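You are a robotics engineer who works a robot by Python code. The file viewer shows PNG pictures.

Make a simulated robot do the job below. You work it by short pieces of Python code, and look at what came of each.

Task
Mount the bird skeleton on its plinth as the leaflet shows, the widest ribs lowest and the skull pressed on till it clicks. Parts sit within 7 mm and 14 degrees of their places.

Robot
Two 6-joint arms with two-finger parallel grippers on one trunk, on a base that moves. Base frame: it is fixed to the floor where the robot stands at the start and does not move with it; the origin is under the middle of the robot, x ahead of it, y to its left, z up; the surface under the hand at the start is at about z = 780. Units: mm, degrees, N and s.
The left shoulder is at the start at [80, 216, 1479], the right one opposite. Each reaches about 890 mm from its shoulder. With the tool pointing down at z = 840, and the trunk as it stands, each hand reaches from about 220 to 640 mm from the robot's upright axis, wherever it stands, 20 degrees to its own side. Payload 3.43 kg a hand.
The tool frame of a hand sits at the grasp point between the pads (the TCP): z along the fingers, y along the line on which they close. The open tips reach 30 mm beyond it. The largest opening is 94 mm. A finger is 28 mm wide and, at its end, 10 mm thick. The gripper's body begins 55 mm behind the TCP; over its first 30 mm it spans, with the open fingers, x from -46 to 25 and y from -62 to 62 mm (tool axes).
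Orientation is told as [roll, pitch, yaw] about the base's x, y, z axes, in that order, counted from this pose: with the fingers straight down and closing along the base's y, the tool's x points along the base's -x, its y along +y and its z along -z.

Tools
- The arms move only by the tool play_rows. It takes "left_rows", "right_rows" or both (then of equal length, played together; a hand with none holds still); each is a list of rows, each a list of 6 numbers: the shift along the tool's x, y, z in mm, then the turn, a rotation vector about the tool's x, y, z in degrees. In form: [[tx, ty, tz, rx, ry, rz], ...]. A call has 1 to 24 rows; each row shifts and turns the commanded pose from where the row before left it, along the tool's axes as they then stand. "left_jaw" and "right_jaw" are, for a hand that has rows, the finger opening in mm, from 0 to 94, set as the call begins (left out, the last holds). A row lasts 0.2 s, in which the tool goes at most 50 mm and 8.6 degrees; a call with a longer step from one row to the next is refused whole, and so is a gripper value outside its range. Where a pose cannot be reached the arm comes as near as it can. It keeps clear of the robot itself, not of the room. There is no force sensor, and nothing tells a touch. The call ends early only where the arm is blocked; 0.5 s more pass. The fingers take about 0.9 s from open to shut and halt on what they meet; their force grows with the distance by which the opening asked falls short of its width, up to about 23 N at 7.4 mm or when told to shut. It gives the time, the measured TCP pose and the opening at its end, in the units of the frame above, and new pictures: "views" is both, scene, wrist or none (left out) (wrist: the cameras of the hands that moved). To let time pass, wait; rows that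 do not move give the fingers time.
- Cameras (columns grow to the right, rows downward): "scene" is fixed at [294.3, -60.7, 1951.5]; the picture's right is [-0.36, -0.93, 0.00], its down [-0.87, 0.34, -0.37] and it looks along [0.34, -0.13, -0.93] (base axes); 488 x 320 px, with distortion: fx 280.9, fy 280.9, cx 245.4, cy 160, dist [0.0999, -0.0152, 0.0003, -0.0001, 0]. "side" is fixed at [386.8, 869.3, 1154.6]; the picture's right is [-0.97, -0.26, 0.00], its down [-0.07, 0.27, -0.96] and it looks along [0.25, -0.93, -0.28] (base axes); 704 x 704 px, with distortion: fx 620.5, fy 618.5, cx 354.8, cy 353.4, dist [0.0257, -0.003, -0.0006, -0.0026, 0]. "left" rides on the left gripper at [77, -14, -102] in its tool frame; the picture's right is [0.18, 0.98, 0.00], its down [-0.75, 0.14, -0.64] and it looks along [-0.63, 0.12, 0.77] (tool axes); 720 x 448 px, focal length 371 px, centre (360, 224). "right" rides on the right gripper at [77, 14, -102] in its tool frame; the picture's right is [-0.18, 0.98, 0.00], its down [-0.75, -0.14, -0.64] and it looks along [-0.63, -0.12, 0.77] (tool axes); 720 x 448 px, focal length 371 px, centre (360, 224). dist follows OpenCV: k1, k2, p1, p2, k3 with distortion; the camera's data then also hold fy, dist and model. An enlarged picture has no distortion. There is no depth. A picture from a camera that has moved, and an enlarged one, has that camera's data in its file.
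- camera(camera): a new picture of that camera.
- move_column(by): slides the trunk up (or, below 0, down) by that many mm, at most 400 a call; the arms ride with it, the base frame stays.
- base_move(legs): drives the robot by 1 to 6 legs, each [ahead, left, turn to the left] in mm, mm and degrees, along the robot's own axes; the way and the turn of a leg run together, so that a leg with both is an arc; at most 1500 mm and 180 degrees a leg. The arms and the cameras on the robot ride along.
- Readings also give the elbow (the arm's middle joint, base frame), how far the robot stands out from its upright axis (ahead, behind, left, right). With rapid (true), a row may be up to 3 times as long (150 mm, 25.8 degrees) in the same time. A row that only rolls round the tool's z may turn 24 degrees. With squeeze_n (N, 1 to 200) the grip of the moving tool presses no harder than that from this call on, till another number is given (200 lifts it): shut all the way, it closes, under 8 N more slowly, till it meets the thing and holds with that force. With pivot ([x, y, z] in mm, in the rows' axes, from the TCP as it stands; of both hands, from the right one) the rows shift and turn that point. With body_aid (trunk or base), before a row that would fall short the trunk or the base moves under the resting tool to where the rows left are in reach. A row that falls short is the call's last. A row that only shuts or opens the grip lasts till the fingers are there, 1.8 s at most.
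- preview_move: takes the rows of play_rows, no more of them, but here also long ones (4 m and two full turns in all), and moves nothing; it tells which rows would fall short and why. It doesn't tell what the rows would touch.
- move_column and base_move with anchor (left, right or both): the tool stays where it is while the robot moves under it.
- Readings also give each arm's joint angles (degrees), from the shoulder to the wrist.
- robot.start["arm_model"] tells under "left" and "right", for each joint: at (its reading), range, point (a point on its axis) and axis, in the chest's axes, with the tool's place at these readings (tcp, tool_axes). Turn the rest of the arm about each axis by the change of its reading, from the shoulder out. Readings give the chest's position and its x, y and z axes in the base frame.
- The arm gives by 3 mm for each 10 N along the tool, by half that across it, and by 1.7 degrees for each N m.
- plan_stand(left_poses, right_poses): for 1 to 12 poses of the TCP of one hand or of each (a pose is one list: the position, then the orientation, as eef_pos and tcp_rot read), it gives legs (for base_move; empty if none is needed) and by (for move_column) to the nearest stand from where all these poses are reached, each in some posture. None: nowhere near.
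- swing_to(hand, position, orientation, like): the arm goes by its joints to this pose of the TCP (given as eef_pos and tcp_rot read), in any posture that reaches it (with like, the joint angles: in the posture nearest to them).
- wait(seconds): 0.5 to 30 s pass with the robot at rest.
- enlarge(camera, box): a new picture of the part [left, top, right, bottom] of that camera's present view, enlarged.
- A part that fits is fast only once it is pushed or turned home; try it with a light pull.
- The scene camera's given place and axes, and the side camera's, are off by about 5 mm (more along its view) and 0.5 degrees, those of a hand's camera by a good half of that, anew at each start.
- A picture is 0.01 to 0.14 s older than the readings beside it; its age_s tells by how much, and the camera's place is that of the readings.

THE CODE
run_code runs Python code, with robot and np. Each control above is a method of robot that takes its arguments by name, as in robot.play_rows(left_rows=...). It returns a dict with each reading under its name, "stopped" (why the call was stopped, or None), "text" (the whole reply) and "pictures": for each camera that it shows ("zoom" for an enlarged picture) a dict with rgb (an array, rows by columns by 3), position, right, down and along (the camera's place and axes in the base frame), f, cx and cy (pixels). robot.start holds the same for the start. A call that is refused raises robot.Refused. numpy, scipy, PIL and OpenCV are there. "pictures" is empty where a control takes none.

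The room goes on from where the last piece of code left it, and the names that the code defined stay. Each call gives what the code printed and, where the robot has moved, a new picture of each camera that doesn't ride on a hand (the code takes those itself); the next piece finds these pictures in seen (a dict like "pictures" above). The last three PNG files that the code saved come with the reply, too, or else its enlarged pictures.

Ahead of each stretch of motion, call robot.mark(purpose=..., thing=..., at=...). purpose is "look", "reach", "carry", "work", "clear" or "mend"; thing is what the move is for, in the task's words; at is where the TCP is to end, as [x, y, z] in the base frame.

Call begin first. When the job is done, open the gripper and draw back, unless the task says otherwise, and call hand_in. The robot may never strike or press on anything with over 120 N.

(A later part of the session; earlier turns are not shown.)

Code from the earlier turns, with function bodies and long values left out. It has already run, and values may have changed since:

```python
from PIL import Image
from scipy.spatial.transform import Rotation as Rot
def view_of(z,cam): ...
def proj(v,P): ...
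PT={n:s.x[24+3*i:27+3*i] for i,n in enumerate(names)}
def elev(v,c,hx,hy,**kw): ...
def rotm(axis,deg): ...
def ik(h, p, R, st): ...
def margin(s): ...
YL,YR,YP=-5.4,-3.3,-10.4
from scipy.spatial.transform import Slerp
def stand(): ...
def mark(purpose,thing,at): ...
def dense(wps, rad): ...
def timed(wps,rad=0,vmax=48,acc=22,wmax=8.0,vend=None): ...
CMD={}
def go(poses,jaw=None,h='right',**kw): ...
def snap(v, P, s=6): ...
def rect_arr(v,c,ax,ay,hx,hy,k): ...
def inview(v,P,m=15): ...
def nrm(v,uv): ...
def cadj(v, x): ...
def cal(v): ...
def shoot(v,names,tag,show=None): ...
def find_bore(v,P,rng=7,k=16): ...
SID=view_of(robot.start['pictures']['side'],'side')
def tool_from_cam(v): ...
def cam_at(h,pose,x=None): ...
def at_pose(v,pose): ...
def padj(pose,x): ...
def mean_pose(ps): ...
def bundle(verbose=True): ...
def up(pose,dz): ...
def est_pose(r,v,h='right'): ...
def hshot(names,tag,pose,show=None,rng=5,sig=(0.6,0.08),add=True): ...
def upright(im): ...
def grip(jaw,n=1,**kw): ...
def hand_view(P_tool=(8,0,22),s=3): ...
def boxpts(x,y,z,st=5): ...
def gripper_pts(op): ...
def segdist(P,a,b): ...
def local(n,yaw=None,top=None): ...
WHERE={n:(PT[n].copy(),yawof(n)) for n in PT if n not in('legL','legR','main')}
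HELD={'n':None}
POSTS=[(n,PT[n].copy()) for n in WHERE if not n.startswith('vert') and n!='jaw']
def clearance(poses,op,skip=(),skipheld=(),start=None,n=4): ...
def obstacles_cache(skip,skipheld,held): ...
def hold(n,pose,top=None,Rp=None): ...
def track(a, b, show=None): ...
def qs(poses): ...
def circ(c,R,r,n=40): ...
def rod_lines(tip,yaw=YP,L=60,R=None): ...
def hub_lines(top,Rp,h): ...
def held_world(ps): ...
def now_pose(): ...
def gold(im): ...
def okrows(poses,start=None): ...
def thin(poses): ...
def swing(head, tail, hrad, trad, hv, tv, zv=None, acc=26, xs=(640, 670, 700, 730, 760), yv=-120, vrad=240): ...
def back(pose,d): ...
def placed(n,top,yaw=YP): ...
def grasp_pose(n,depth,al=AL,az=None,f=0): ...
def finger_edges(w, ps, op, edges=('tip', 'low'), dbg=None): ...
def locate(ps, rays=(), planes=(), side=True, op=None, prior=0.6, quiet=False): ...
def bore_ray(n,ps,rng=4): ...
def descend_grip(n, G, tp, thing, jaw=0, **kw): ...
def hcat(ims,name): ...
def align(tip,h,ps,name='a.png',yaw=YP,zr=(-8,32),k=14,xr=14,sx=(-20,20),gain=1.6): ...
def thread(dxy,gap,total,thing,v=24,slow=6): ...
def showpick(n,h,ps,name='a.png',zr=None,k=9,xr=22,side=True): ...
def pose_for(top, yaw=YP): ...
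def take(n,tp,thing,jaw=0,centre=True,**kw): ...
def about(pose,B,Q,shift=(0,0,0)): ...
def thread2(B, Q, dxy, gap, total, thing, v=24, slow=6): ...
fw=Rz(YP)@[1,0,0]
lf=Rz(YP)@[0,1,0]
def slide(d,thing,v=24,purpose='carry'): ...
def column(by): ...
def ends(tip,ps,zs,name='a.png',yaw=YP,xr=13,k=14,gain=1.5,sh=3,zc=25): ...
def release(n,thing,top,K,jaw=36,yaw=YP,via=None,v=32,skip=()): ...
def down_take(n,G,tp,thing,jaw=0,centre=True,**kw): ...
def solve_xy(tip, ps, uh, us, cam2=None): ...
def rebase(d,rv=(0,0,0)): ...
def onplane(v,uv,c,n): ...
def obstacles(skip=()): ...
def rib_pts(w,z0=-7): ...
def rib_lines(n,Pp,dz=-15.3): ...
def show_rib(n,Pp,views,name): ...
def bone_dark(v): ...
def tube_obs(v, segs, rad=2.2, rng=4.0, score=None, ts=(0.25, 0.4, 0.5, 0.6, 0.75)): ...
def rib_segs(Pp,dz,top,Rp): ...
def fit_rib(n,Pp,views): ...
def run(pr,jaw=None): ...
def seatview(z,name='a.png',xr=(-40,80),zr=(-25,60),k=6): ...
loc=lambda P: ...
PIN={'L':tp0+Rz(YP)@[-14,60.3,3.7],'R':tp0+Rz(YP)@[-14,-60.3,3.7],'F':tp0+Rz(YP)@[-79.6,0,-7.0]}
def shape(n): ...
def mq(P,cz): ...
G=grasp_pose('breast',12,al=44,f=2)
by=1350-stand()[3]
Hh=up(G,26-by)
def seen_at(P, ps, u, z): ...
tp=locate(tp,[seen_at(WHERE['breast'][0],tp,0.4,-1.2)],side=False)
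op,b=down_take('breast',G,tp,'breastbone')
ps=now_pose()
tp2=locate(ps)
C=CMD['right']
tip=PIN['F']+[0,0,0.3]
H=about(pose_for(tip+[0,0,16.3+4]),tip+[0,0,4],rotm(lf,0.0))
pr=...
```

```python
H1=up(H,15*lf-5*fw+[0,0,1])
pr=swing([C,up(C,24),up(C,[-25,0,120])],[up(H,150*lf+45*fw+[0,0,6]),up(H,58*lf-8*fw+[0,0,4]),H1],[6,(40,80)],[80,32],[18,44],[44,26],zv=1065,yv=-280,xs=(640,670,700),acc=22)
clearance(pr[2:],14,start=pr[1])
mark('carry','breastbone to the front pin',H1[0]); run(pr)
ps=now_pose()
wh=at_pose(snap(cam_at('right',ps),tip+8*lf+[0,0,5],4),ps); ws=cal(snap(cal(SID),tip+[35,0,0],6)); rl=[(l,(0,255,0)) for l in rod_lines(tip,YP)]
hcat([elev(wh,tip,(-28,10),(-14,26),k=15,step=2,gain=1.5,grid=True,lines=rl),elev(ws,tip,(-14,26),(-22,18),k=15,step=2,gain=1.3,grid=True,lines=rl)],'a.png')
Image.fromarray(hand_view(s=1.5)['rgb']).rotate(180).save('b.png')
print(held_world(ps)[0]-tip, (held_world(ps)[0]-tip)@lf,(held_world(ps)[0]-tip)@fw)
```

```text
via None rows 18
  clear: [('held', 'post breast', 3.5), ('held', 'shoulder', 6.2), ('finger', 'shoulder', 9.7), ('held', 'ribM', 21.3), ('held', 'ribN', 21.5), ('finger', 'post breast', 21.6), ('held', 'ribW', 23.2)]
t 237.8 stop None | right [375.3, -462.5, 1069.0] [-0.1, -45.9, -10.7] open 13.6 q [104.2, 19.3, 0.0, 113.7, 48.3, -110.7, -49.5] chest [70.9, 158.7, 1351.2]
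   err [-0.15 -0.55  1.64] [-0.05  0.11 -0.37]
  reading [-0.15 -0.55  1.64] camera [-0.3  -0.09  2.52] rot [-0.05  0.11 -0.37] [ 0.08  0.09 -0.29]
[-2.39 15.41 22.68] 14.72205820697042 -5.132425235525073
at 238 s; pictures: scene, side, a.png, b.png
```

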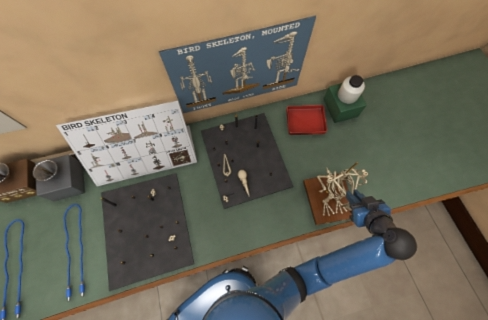

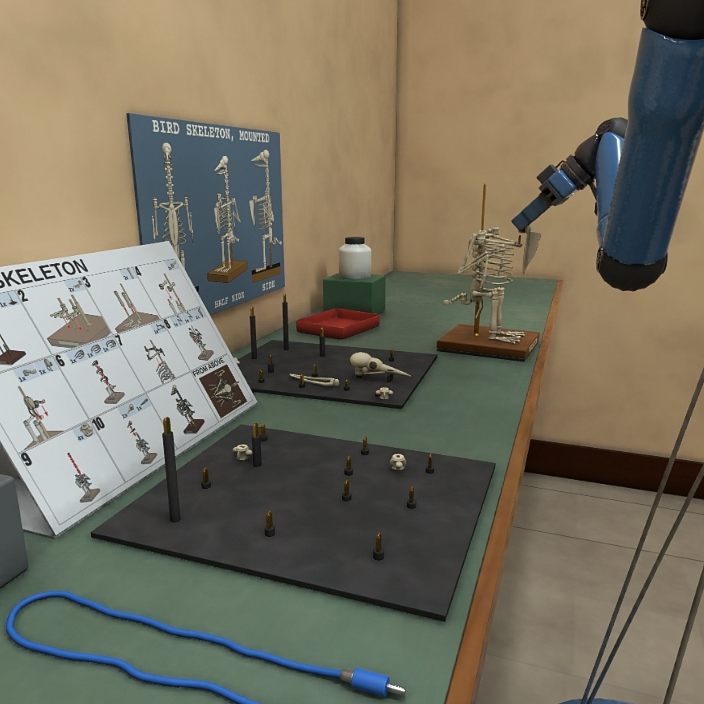

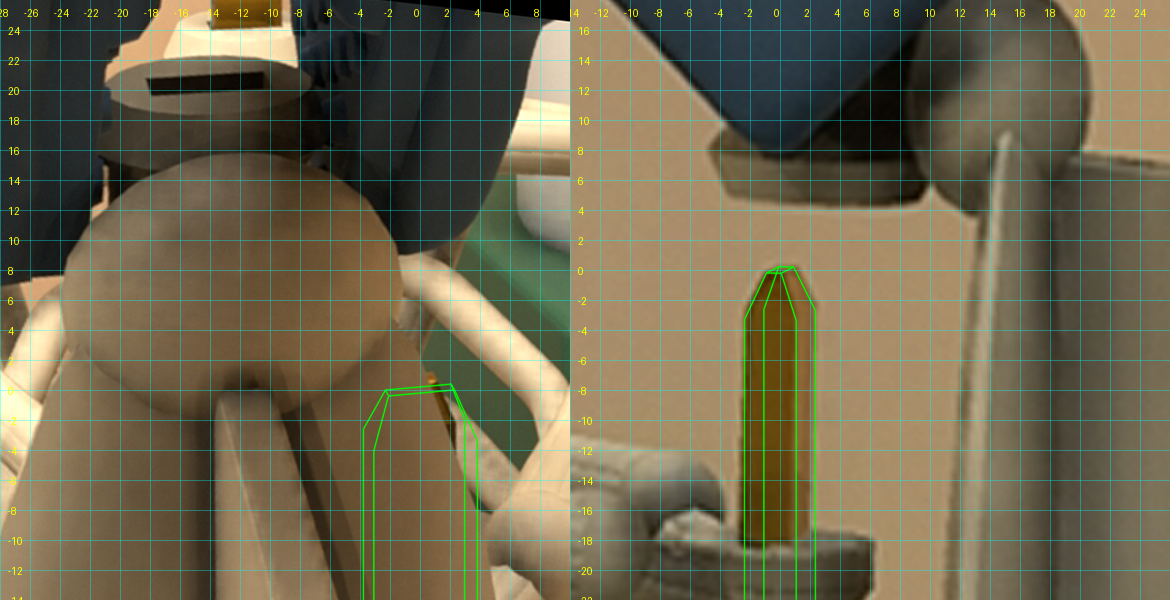

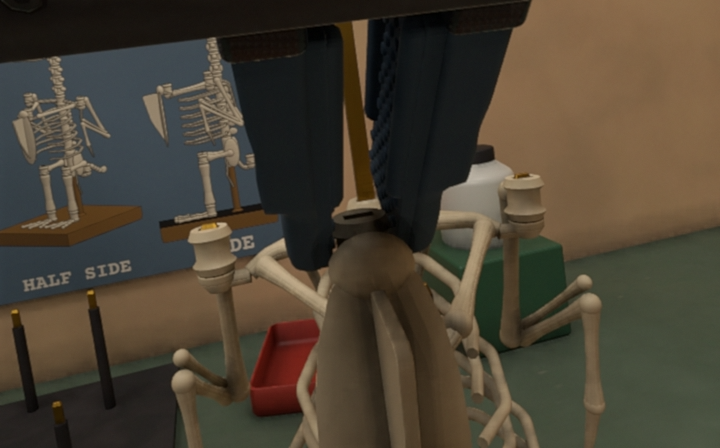

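```python
cam=cam_at('right',ps)['p']; d=tip-cam; d[2]=0; D0=np.linalg.norm(d); d/=D0; rt=np.cross(d,[0,0,1.])
def uz(P):
    v=P-cam; s=D0/(v@d); Q=cam+s*v-tip; return Q@rt,Q[2]
top=held_world(ps)[0]; print('predicted hub top in the hand view',uz(top))
for nm in 'LR':
    P=PIN[nm]; w=at_pose(snap(cam_at('right',ps),P,6),ps); globals()['w'+nm]=elev(w,P,(-10,10),(-10,8),k=20,step=2,gain=1.3,grid=True,lines=[(l,(0,255,0)) for l in rod_lines(P,YP)])
hcat([wL,wR],'a.png')
```

```text
predicted hub top in the hand view (np.float64(-14.042346789405983), np.float64(20.59355135921669))
at 238 s; pictures: a.png
```

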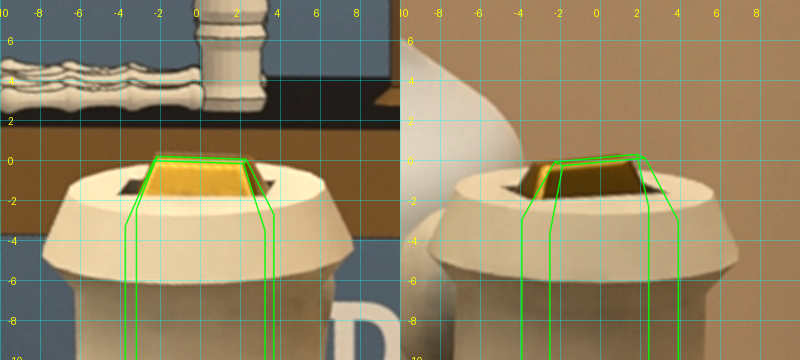

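```python
D_=held_world(ps)[0]-tip; sd=tip-cal(SID)['p']; sd[2]=0; sd/=np.linalg.norm(sd); rs=np.cross(sd,[0,0,1.])
dl=np.linalg.solve(np.array([rt[:2],rs[:2]]),[D_@rt+1.05,3.15]); print(dl)
C=CMD['right']; H2=about(C,tip+np.r_[dl,6],rotm(lf,0.7),np.r_[-dl,-2.2]); ps1=ps; C1=C
pr=timed([C,H2],vmax=12,acc=9); mark('carry','breastbone to the front pin',H2[0]); go(pr)
ps=now_pose(); rl=[(l,(0,255,0)) for l in rod_lines(tip,YP)]
ims=[]
for nm in 'LR':
    P=PIN[nm]; w=at_pose(snap(cam_at('right',ps),P,6),ps); ims.append(elev(w,P,(-10,10),(-10,8),k=20,step=2,gain=1.3,grid=True,lines=[(l,(0,255,0)) for l in rod_lines(P,YP)]))
ws=cal(snap(cal(SID),tip+[35,0,0],6)); ims.append(elev(ws,tip,(-12,16),(-22,14),k=16,step=2,gain=1.3,grid=True,lines=rl))
hcat(ims,'a.png'); D2=held_world(ps)[0]-tip; print(D2,D2@lf,D2@fw)
```

```text
[-3.19 14.61]
t 238.8 stop None | right [380.2, -476.6, 1065.4] [0.2, -45.5, -10.8] open 13.6 q [103.5, 21.3, 0.0, 110.4, 47.3, -109.9, -50.2] chest [71.0, 158.4, 1351.2]
   err [1.14 0.03 0.13] [ 0.1  -0.22 -0.26]
  reading [1.14 0.03 0.13] camera [ 0.07 -0.13  1.2 ] rot [ 0.1  -0.22 -0.26] [ 0.18 -0.14 -0.14]
[ 1.61  0.99 19.55] 1.2629913908657857 1.4006414356251466
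at 239 s; pictures: scene, side, a.png
```

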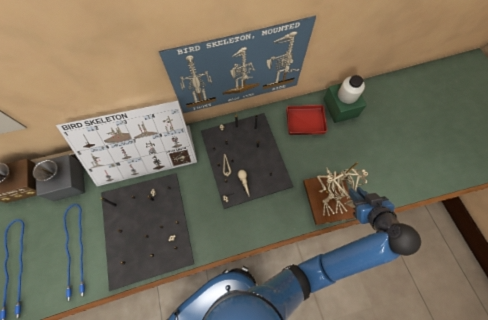

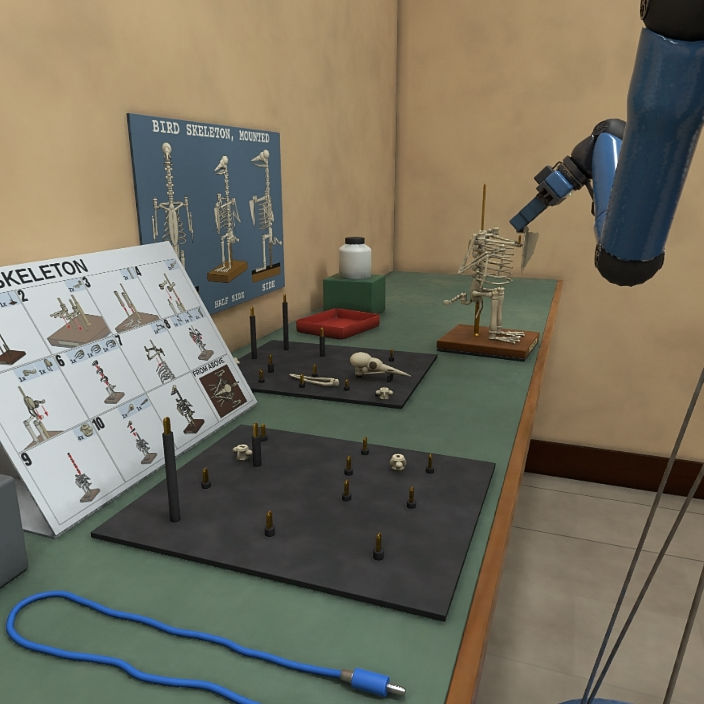

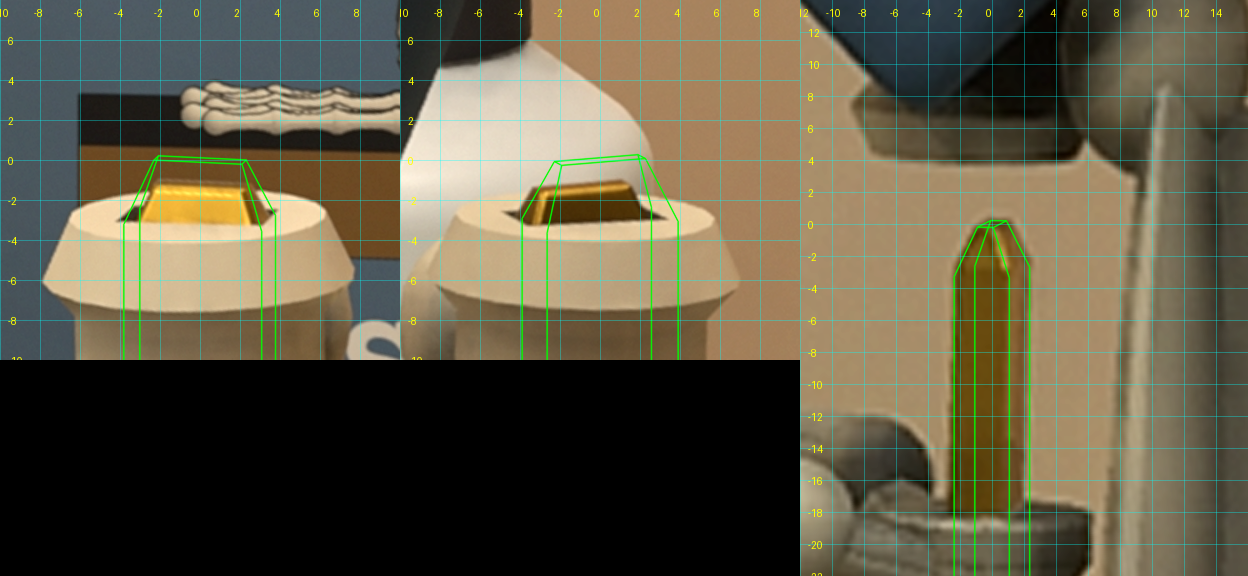

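```python
dxy=solve_xy(tip,ps,-0.15,-1.0)
thread2(tip+[0,0,3.9],np.eye(3),dxy,3.9,21.8,'breastbone onto the front pin',v=14,slow=5)
ps=now_pose()
ws=cal(snap(cal(SID),tip+[10,0,-10],6))
hcat([upright(Image.fromarray(hand_view(s=3)['rgb'])),elev(ws,tip,(-30,30),(-40,15),k=9,step=10,gain=1.3,grid=True)],'a.png')
```

```text
shift [-1.    0.17]
t 240.0 stop None | right [377.7, -476.0, 1045.2] [0.2, -45.5, -10.7] open 13.6 q [103.8, 19.2, 0.0, 109.0, 46.7, -107.5, -53.1] chest [71.4, 158.5, 1351.3]
   err [-0.36  0.46  1.73] [ 0.1  -0.22 -0.16]
  reading [-0.36  0.46  1.73] camera [0.57 0.01 0.65] rot [ 0.1  -0.22 -0.16] [ 0.08 -0.22 -0.17]
at 240 s; pictures: scene, side, a.png
```

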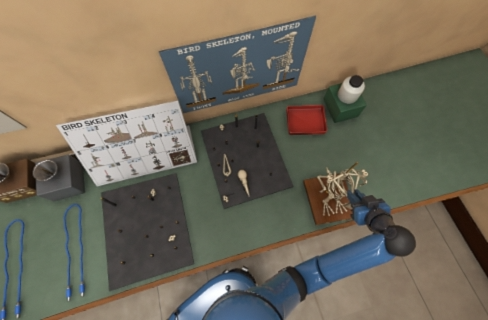

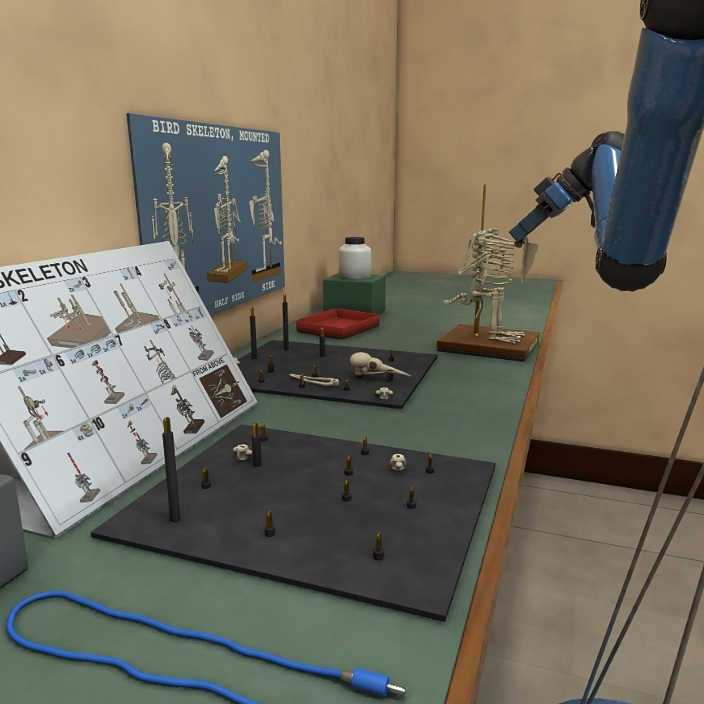

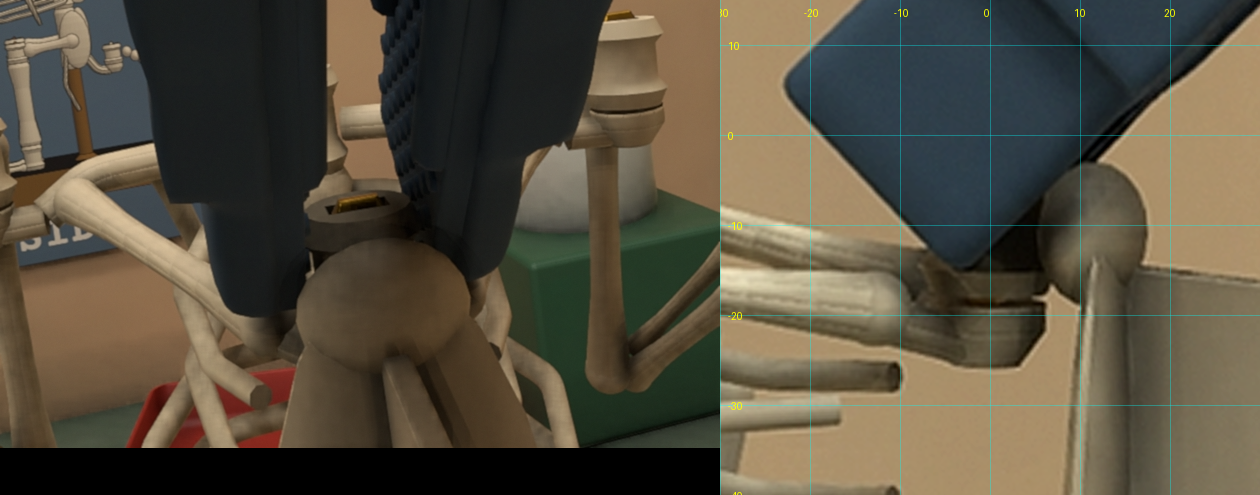

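```python
C=CMD['right']; placed('breast',PIN['F']+[0,0,-2.0],YP); HELD['n']=None
G=grasp_pose('vertD',14,al=43,az=-12.6); Hh=up(G,26)
clearance([G],40,start=Hh,n=8)
```

```text
clear: [('finger', 'mat', 4.4), ('cam', 'jaw', 11.4), ('finger', 'vertD', 11.5), ('body', 'post tail', 22.7), ('cam', 'mat', 23.1)]
at 240 s; pictures: none, as the robot has not moved
```

```python
pr=swing([C,up(C,[-5,2,36]),up(C,110*lf+8*fw+[0,0,46])],[up(back(Hh,40),70),Hh],[25,90],[70],[26,44],[30],zv=1040,yv=-260,xs=(600,640,670,700),acc=26)
clearance(pr,40); print(len(pr))
if len(pr)<=20:
    rows=[C]*4+pr; mark('clear','breastbone',pr[2][0])
print(np.array([p for p,R in pr]).round())
```

```text
via None rows 19
  clear: [('finger', 'shoulder', 7.8), ('finger', 'breast', 10.4), ('finger', 'vertD', 18.6), ('finger', 'ribN', 19.6)]
19
[[ 376. -476. 1056.]
 [ 377. -464. 1078.]
 [ 389. -428. 1083.]
 [ 411. -391. 1082.]
 [ 442. -361. 1077.]
 [ 483. -337. 1065.]
 [ 526. -318. 1052.]
 [ 569. -300. 1039.]
 [ 612. -281. 1025.]
 [ 655. -263. 1012.]
 [ 698. -245.  998.]
 [ 741. -226.  985.]
 [ 784. -208.  971.]
 [ 826. -190.  956.]
 [ 851. -181.  938.]
 [ 870. -177.  916.]
 [ 882. -176.  889.]
 [ 891. -178.  861.]
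 [ 895. -179.  848.]]
at 240 s; pictures: scene, side
```

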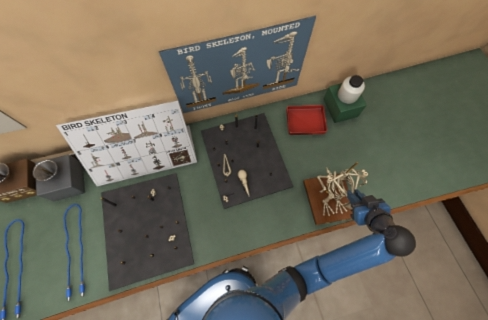

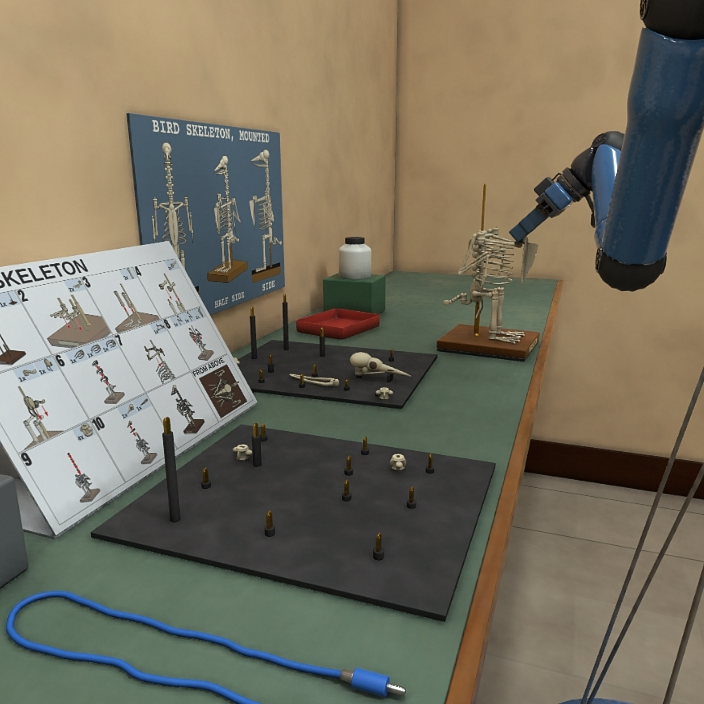

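```python
K=up(C,[-5,4,32]); pr0=[C]*4+timed([C,up(C,[-3,0,14]),K],rad=8,vmax=26,acc=16); assert okrows(pr0)[0]
mark('clear','breastbone',K[0]); go(pr0,jaw=38)
ws=cal(snap(cal(SID),tip+[10,0,-25],5)); i1=elev(ws,tip,(-100,50),(-110,25),k=4,step=10,gain=1.3)
C=CMD['right']
pr=swing([C,up(C,110*lf+12*fw+[0,0,14])],[up(back(Hh,40),70),Hh],[90],[70],[44],[30],zv=1040,yv=-260,xs=(600,640,670,700),acc=26)
clearance(pr,38); mark('reach','vertebra',Hh[0]); run(pr)
ps=now_pose(); rays=bore_ray('vertD',ps); tp=locate(ps,rays,side=False); showpick('vertD',18.3,tp)
hcat([i1,Image.fromarray(hand_view(P_tool=(30,0,45),s=1.6)['rgb']).rotate(180)],'b.png')
```

```text
t 242.2 stop None | right [372.2, -471.2, 1075.2] [0.1, -45.5, -10.7] open 37.9 q [104.4, 21.5, 0.0, 112.2, 48.4, -111.6, -49.1] chest [71.1, 158.7, 1351.2]
   err [-0.86  1.26 -0.27] [ 0.03 -0.21 -0.23]
via None rows 18
  clear: [('finger', 'vertD', 17.8), ('finger', 'shoulder', 19.1), ('finger', 'breast', 21.1)]
t 246.3 stop None | right [893.7, -178.9, 850.0] [-0.2, -46.9, -12.5] open 37.9 q [29.8, 36.6, 0.0, 43.0, 0.0, -32.6, -0.3] chest [71.1, 158.7, 1351.2]
   err [-0.93 -0.07  1.61] [-0.11  0.13 -0.05]
  reading [-0.93 -0.07  1.61] camera [ 0.3  -1.31  1.02] rot [-0.11  0.13 -0.05] [-0.16  0.03 -0.1 ]
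  bore vertD [ 1.19 -0.2   0.  ] 77.2 [7.61 4.15] 0.15
  located: from estimate [0. 0. 0.] from command [-0.21 -0.46  0.88] misfit 0.0
at 246 s; pictures: scene, side, a.png, b.png
```

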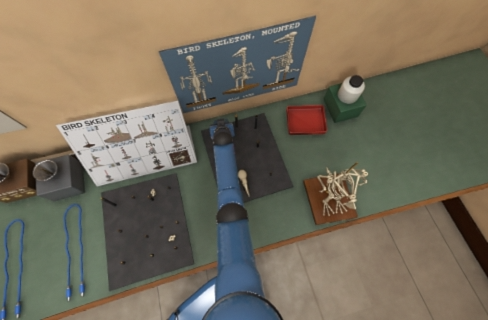

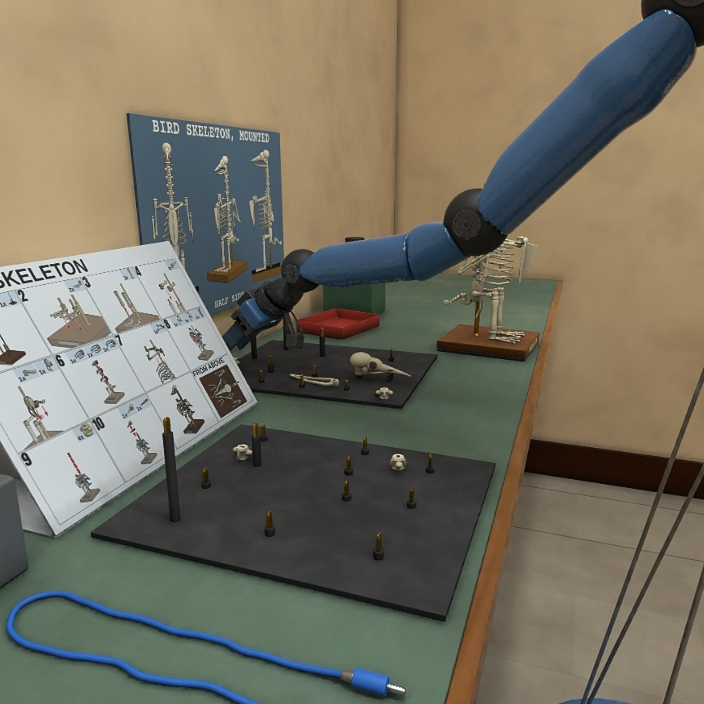

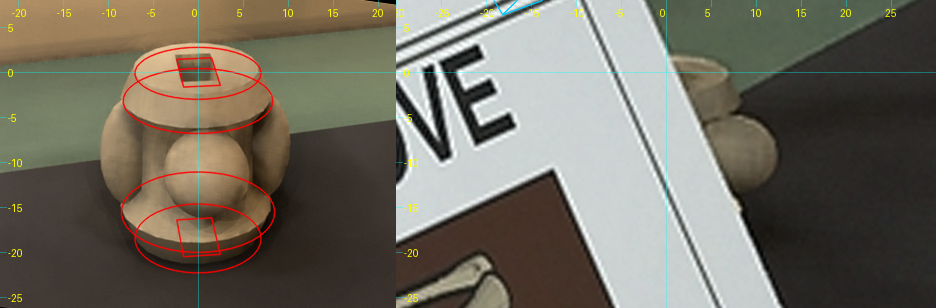

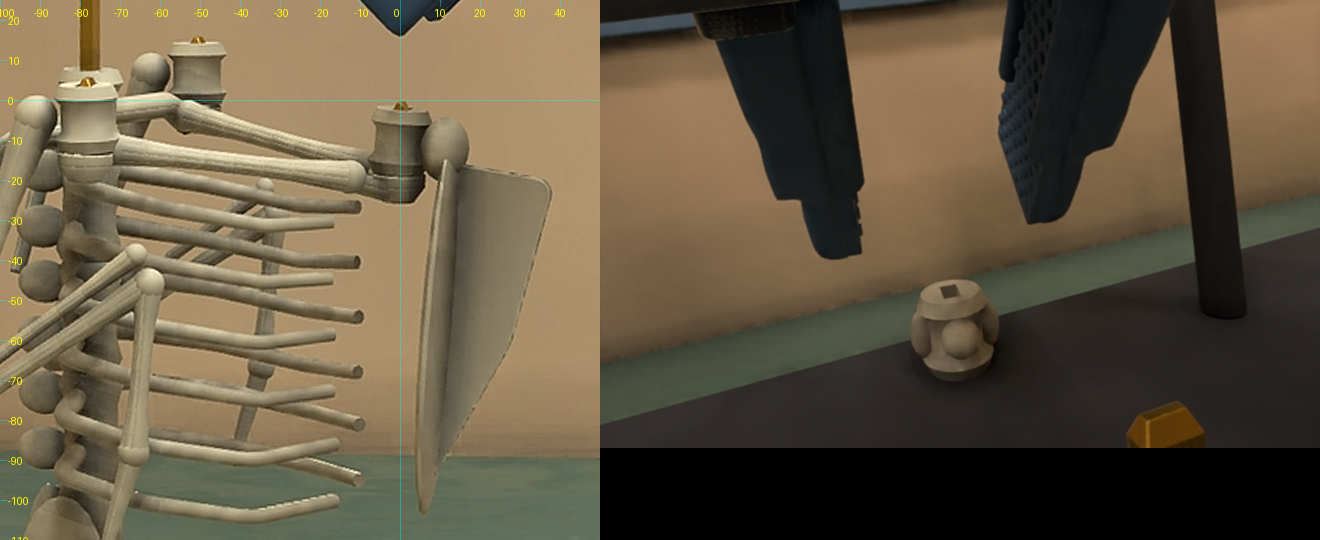

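```python
v=at_pose(view_of(robot.camera(camera='right')['pictures']['right'],'right'),tp)
im=Image.fromarray(v['rgb']).copy(); from PIL import ImageDraw; dr=ImageDraw.Draw(im)
for n,p in POSTS:
    q=(p-v['p'])@v['R'].T
    if q[2]>5:
        u,w=proj(v,p)[:2] if np.ndim(proj(v,p))==1 else proj(v,p)[0]
        if 0<u<720 and -20<w<448: dr.ellipse([u-3,w-3,u+3,w+3],outline=(0,255,0)); print(n,p,u,w)
im.rotate(180).resize((1440,896)).save('a.png')
print([(n,p.round()) for n,p in POSTS])
```

```text
breast [ 892.28 -248.55  892.95] 202.24188228367967 348.59928763081035
tail [ 826.76 -174.84  819.8 ] 212.19440809464515 7.783506614776428
[('breast', array([ 892., -249.,  893.])), ('foot1', array([482., 246., 814.])), ('foot2', array([474., 157., 814.])), ('pelvis', array([695., 195., 878.])), ('ribM', array([ 618., -304.,  824.])), ('ribN', array([497., 351., 824.])), ('ribW', array([616., 340., 824.])), ('shin1', array([730., 264., 862.])), ('shin2', array([717., 119., 862.])), ('shoulder', array([ 764., -302.,  850.])), ('tail', array([ 827., -175.,  820.])), ('thigh1', array([559., 249., 810.])), ('thigh2', array([ 820., -114.,  810.])), ('wingA', array([728., 339., 907.])), ('wingB', array([ 854., -327.,  907.])), ('skull', array([ 660., -185.,  812.]))]
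at 246 s; pictures: a.png
```

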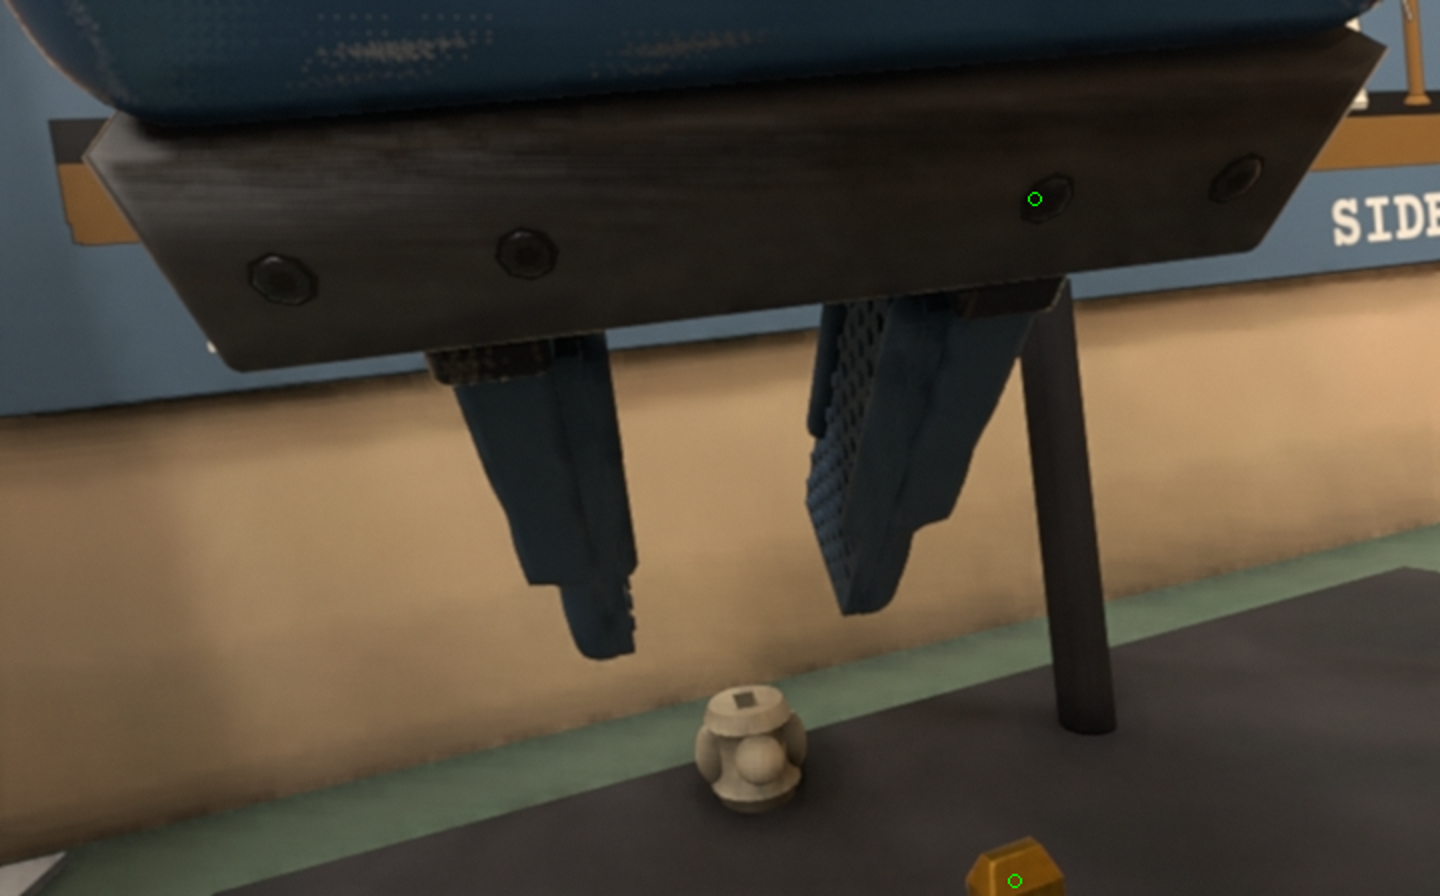

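```python
P=WHERE['vertD'][0]; tp=locate(ps,[(P,P+[1.19,-0.2,0])],side=False)
G=grasp_pose('vertD',15,al=43,az=-12.7)
op,b=down_take('vertD',G,tp,'vertebra'); print(op)
ps=now_pose(); showpick('vertD',18.3,(G[0],ps[1]),k=12)
```

```text
located: from estimate [-0.21 -0.12 -0.38] from command [-0.42 -0.58  0.5 ] misfit 0.6
t 247.4 stop None | right [895.4, -178.9, 822.3] [-0.2, -46.9, -12.5] open 37.9 q [29.7, 40.6, 0.0, 30.9, -0.2, -24.4, 0.0] chest [70.8, 159.4, 1349.4]
   err [ 0.34 -0.68  1.41] [-0.11  0.13  0.05]
t 248.4 stop None | right [894.7, -178.2, 822.0] [-0.2, -46.9, -12.5] open 14.7 q [29.7, 40.2, 0.0, 31.6, -0.2, -24.8, 0.1] chest [70.8, 159.4, 1349.5]
   err [-0.36  0.02  1.11] [-0.11  0.13  0.05]
held vertD [ 3.03  0.   19.77]
14.7
  reading [-0.36  0.02  1.11] camera [-0.34  0.21  0.85] rot [-0.11  0.13  0.05] [-0.13  0.1   0.01]
at 248 s; pictures: scene, side, b.png, a.png
```

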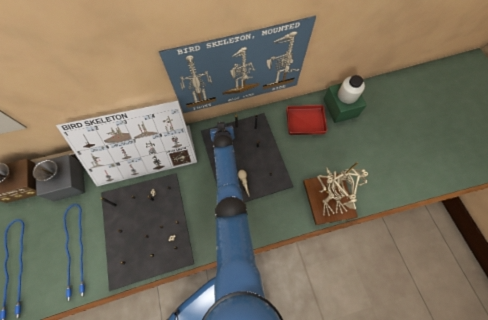

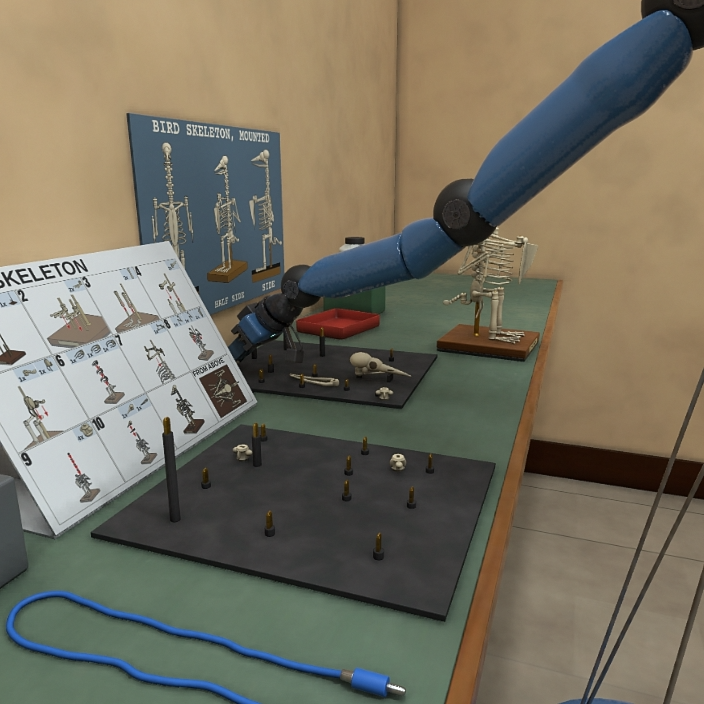

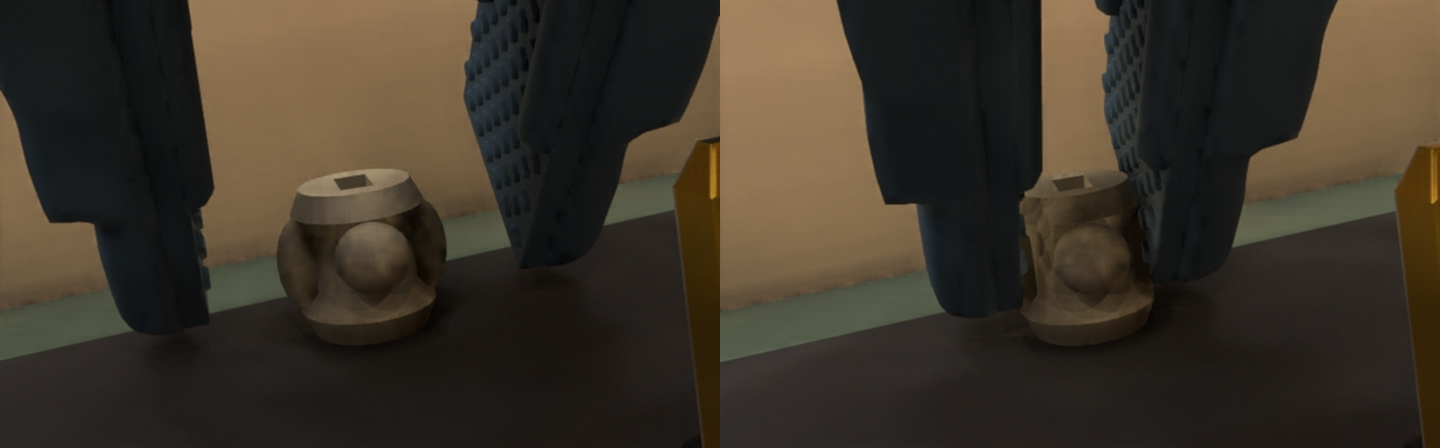

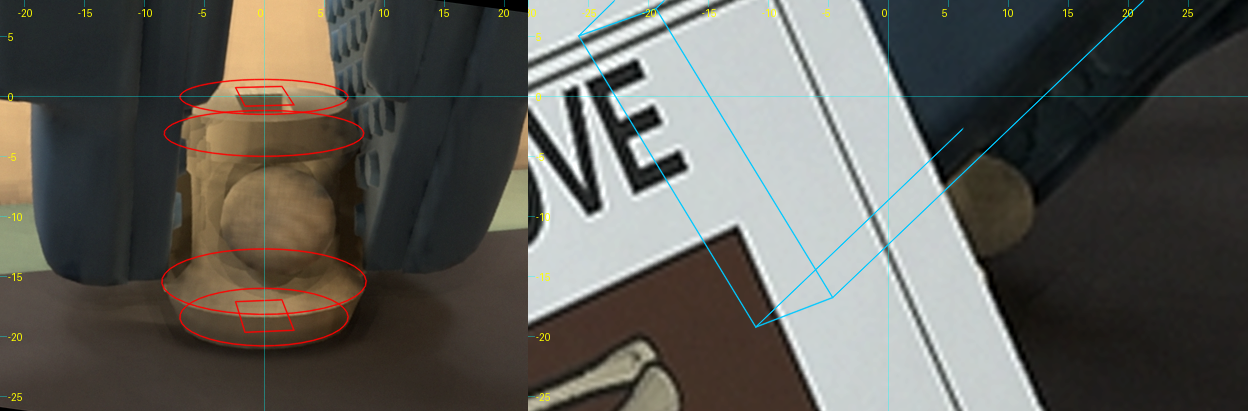

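```python
tip=PT['main']; HELD['p']=HELD['p']+HELD['R0'].T@np.array([0,0,-0.4])
mark('carry','vertebra to the rod',CMD['right'][0]+[0,0,90]); column(90)
C=CMD['right']; H=pose_for(tip+[0,0,18.3+4])
pr=swing([C,up(C,[-50,0,110])],[up(H,[55,60,22]),H],[100],[55],[44],[26],zv=1120,yv=-300,acc=24)
if pr: clearance(pr,15); print(np.array([p for p,R in pr]).round()); print([mq(p,1440)[0] for p in pr])
```

```text
t 250.1 stop None | right [895.6, -177.2, 910.8] [-0.2, -46.9, -12.5] open 14.7 q [29.7, 40.3, 0.0, 31.2, -0.2, -24.6, 0.1] chest [71.1, 160.4, 1438.8]
   err [ 0.54  1.02 -0.09] [-0.11  0.13  0.05]
via None rows 22
  clear: [('held', 'main', 3.3), ('finger', 'main', 9.6)]
[[ 890. -178.  921.]
 [ 876. -179.  952.]
 [ 853. -185.  988.]
 [ 829. -196. 1016.]
 [ 817. -203. 1028.]
 [ 808. -208. 1036.]
 [ 791. -220. 1048.]
 [ 766. -238. 1063.]
 [ 736. -260. 1078.]
 [ 707. -282. 1093.]
 [ 678. -304. 1109.]
 [ 649. -326. 1124.]
 [ 620. -349. 1140.]
 [ 590. -371. 1155.]
 [ 563. -392. 1170.]
 [ 546. -405. 1177.]
 [ 540. -410. 1179.]
 [ 528. -420. 1181.]
 [ 509. -438. 1182.]
 [ 492. -456. 1178.]
 [ 475. -473. 1171.]
 [ 468. -482. 1168.]]
[8.6, 23.1, 41.3, 57.4, 56.1, 54.3, 50.6, 45.9, 40.8, 35.7, 30.8, 25.9, 21.3, 17.0, 13.2, 10.4, 9.0, 9.3, 10.6, 12.5, 14.8, 15.9]
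at 250 s; pictures: scene, side
```

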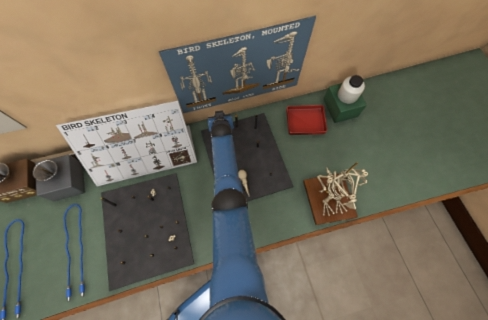

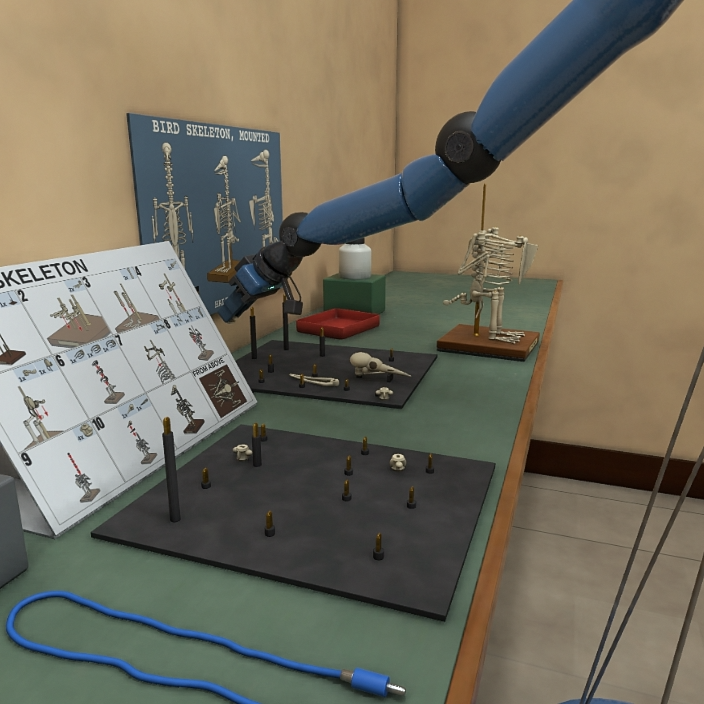

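```python
def flow(pts,Ra,Rb,rad,vmax,acc=24,win=(0.0,0.93),wmax=8.0,Rs=None):
    # a rounded polyline; the hand turns smoothly between the fractions win of its length
    P,us=dense([(np.asarray(p,float),np.eye(3)) for p in pts],rad); dp=np.linalg.norm(np.diff(P,axis=0),axis=1); s=np.r_[0,np.cumsum(dp)]
    f=np.clip((s/s[-1]-win[0])/(win[1]-win[0]),0,1); e=.18; g=np.where(f<e,f*f/(2*e),np.where(f>1-e,1-e-(1-f)**2/(2*e),f-e/2))/(1-e)
    Rf=(lambda g: Slerp([0,1],Rot.from_matrix([Ra,Rb]))(np.clip(g,0,1))) if Rs is None else (lambda g: Rot.from_matrix([Rs(x) for x in np.clip(g,0,1)]))
    Rr=Rf(g); da=np.degrees((Rr[:-1].inv()*Rr[1:]).magnitude()); dp=np.maximum(dp,1e-6)
    vm=np.array(vmax if not np.isscalar(vmax) else [vmax]*(len(pts)-1),float); v=vm[np.minimum(us.astype(int),len(vm)-1)].copy()
    v[1:]=np.minimum(v[1:],wmax*dp/np.maximum(da,1e-9))
    T=np.diff(P,axis=0)/dp[:,None]; kap=np.linalg.norm(np.diff(T,axis=0),axis=1)/dp[1:]
    v[1:-1]=np.minimum(v[1:-1],np.maximum(np.sqrt(1.5*acc/np.maximum(kap,1e-9)),8)); v[0]=v[-1]=0
    for i in range(1,len(v)): v[i]=min(v[i],np.sqrt(v[i-1]**2+2*acc*dp[i-1]))
    for i in range(len(v)-2,-1,-1): v[i]=min(v[i],np.sqrt(v[i+1]**2+2*acc*dp[i]))
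    t=np.r_[0,np.cumsum(2*dp/(v[:-1]+v[1:]))]; N=max(1,int(np.ceil(t[-1]-1e-6))); tt=np.linspace(0,t[-1],N+1)[1:]
    pp=np.stack([np.interp(tt,t,P[:,k]) for k in range(3)],1)
    return [(p,R) for p,R in zip(pp,Rf(np.interp(tt,t,g)).as_matrix())]
def vet(pr,op,**kw):
    ms=[ik('right',p,R,stand()) for p,R in pr]; mg=min(margin(m) for m in ms)
    dq=np.abs(np.diff([m['q'] for m in ms],axis=0)).max(0).round() if mg>-90 else None
    ok,t=okrows(thin(pr)); print('rows',len(pr),'margin',round(float(mg),1),'dq',dq,'ok',ok, '' if ok else t); clearance(pr,op,**kw); return ok and mg>1.4
pr=flow([C[0],C[0]+[-50,0,110],H[0]+[55,60,22],H[0]],C[1],H[1],[100,55],[46,49,26])
ok=vet(pr,15); print(np.array([p for p,R in pr]).round())
if ok:
    mark('carry','vertebra to the rod',H[0]); run(pr); ps=now_pose()
    ends(tip,ps,((-10,26),),zc=10,xr=14,k=18); print(held_world(ps)[0]-tip)
```

```text
rows 18 margin 8.9 dq [ 4.  6. 16.  6. 10.  8.] ok True 
  clear: [('held', 'main', 3.3), ('finger', 'main', 9.6)]
[[ 890. -178.  921.]
 [ 876. -179.  952.]
 [ 852. -186.  989.]
 [ 825. -198. 1020.]
 [ 796. -216. 1045.]
 [ 765. -238. 1063.]
 [ 734. -262. 1079.]
 [ 703. -285. 1096.]
 [ 672. -309. 1112.]
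 [ 641. -332. 1128.]
 [ 610. -356. 1145.]
 [ 579. -379. 1161.]
 [ 548. -403. 1176.]
 [ 527. -421. 1181.]
 [ 509. -438. 1182.]
 [ 492. -456. 1178.]
 [ 475. -474. 1171.]
 [ 468. -482. 1168.]]
t 254.1 stop None | right [466.2, -482.4, 1169.4] [0.2, -46.9, -100.7] open 14.7 q [64.6, 21.5, 0.0, 112.5, -36.0, -99.0, 35.7] chest [70.7, 160.4, 1438.8]
   err [-1.66 -0.84  0.92] [ 0.07 -0.15 -0.05]
  reading [-1.66 -0.84  0.92] camera [-1.24 -1.11  1.07] rot [ 0.07 -0.15 -0.05] [ 0.11 -0.13 -0.09]
[-0.95 -0.63 22.95]
at 254 s; pictures: scene, side, a.png
```

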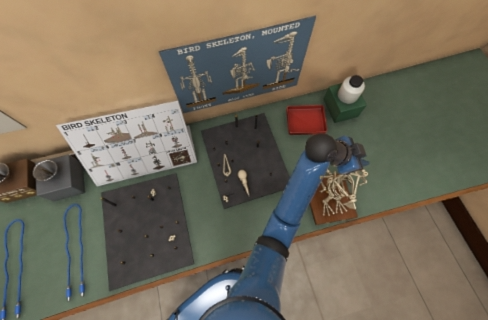

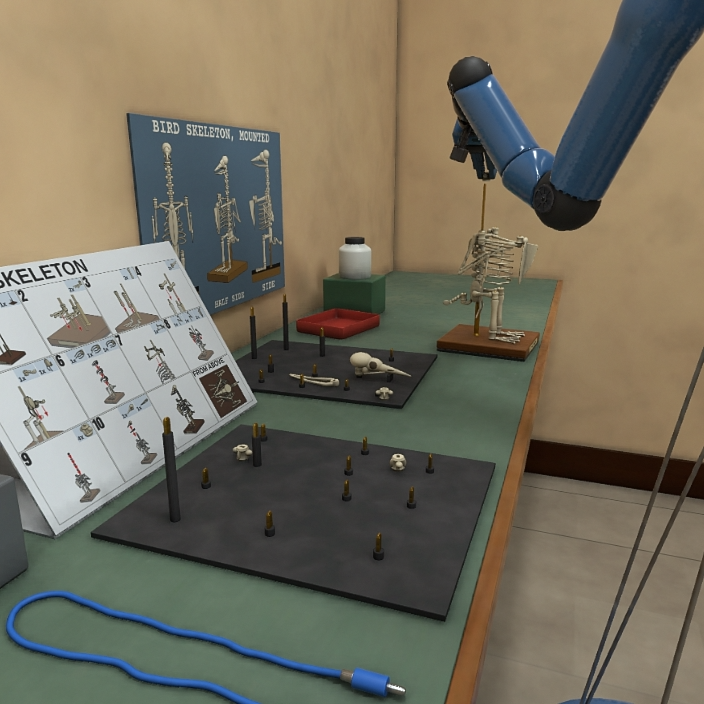

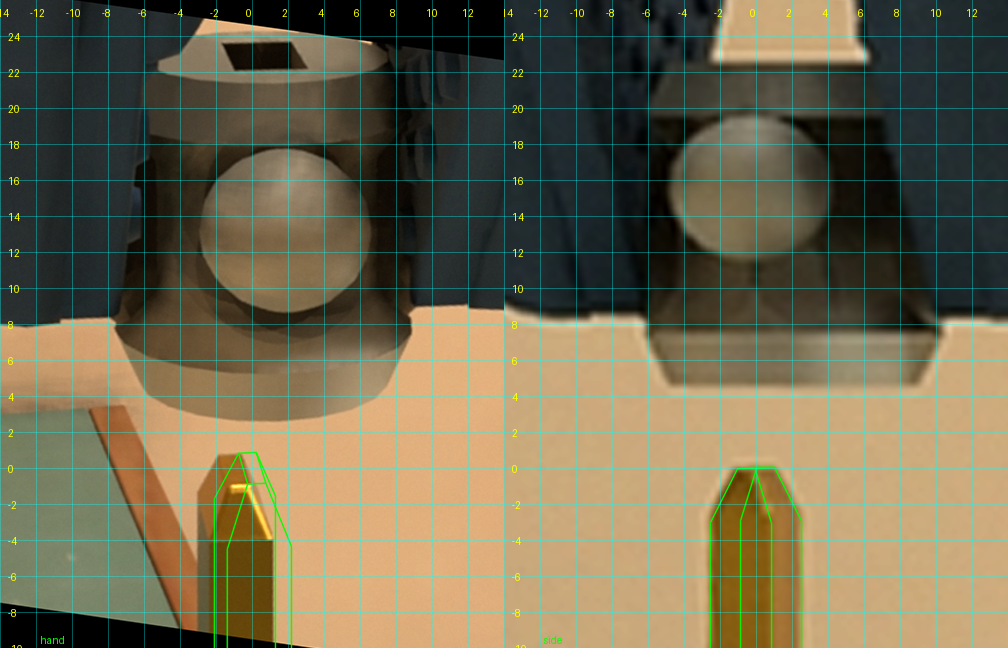

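```python
thread2(tip+[0,0,4.6],np.eye(3),np.array([2.1,1.5]),4.6,4.6+6.5,'vertebra onto the rod',v=8,slow=5)
ps=now_pose(); ends(tip,ps,((-16,20),),zc=10,xr=14,k=18); print(held_world(ps)[0]-tip)
```

```text
t 255.1 stop None | right [468.4, -481.1, 1158.5] [0.2, -46.9, -100.7] open 14.7 q [64.2, 20.5, 0.0, 111.5, -36.2, -97.6, 37.0] chest [70.0, 159.3, 1438.3]
   err [-1.56 -1.04  1.12] [ 0.07 -0.15 -0.05]
  reading [-1.56 -1.04  1.12] camera [-0.98 -1.54  1.29] rot [ 0.07 -0.15 -0.05] [ 0.03 -0.21 -0.08]
[ 1.28  0.65 11.99]
at 255 s; pictures: scene, side, a.png
```

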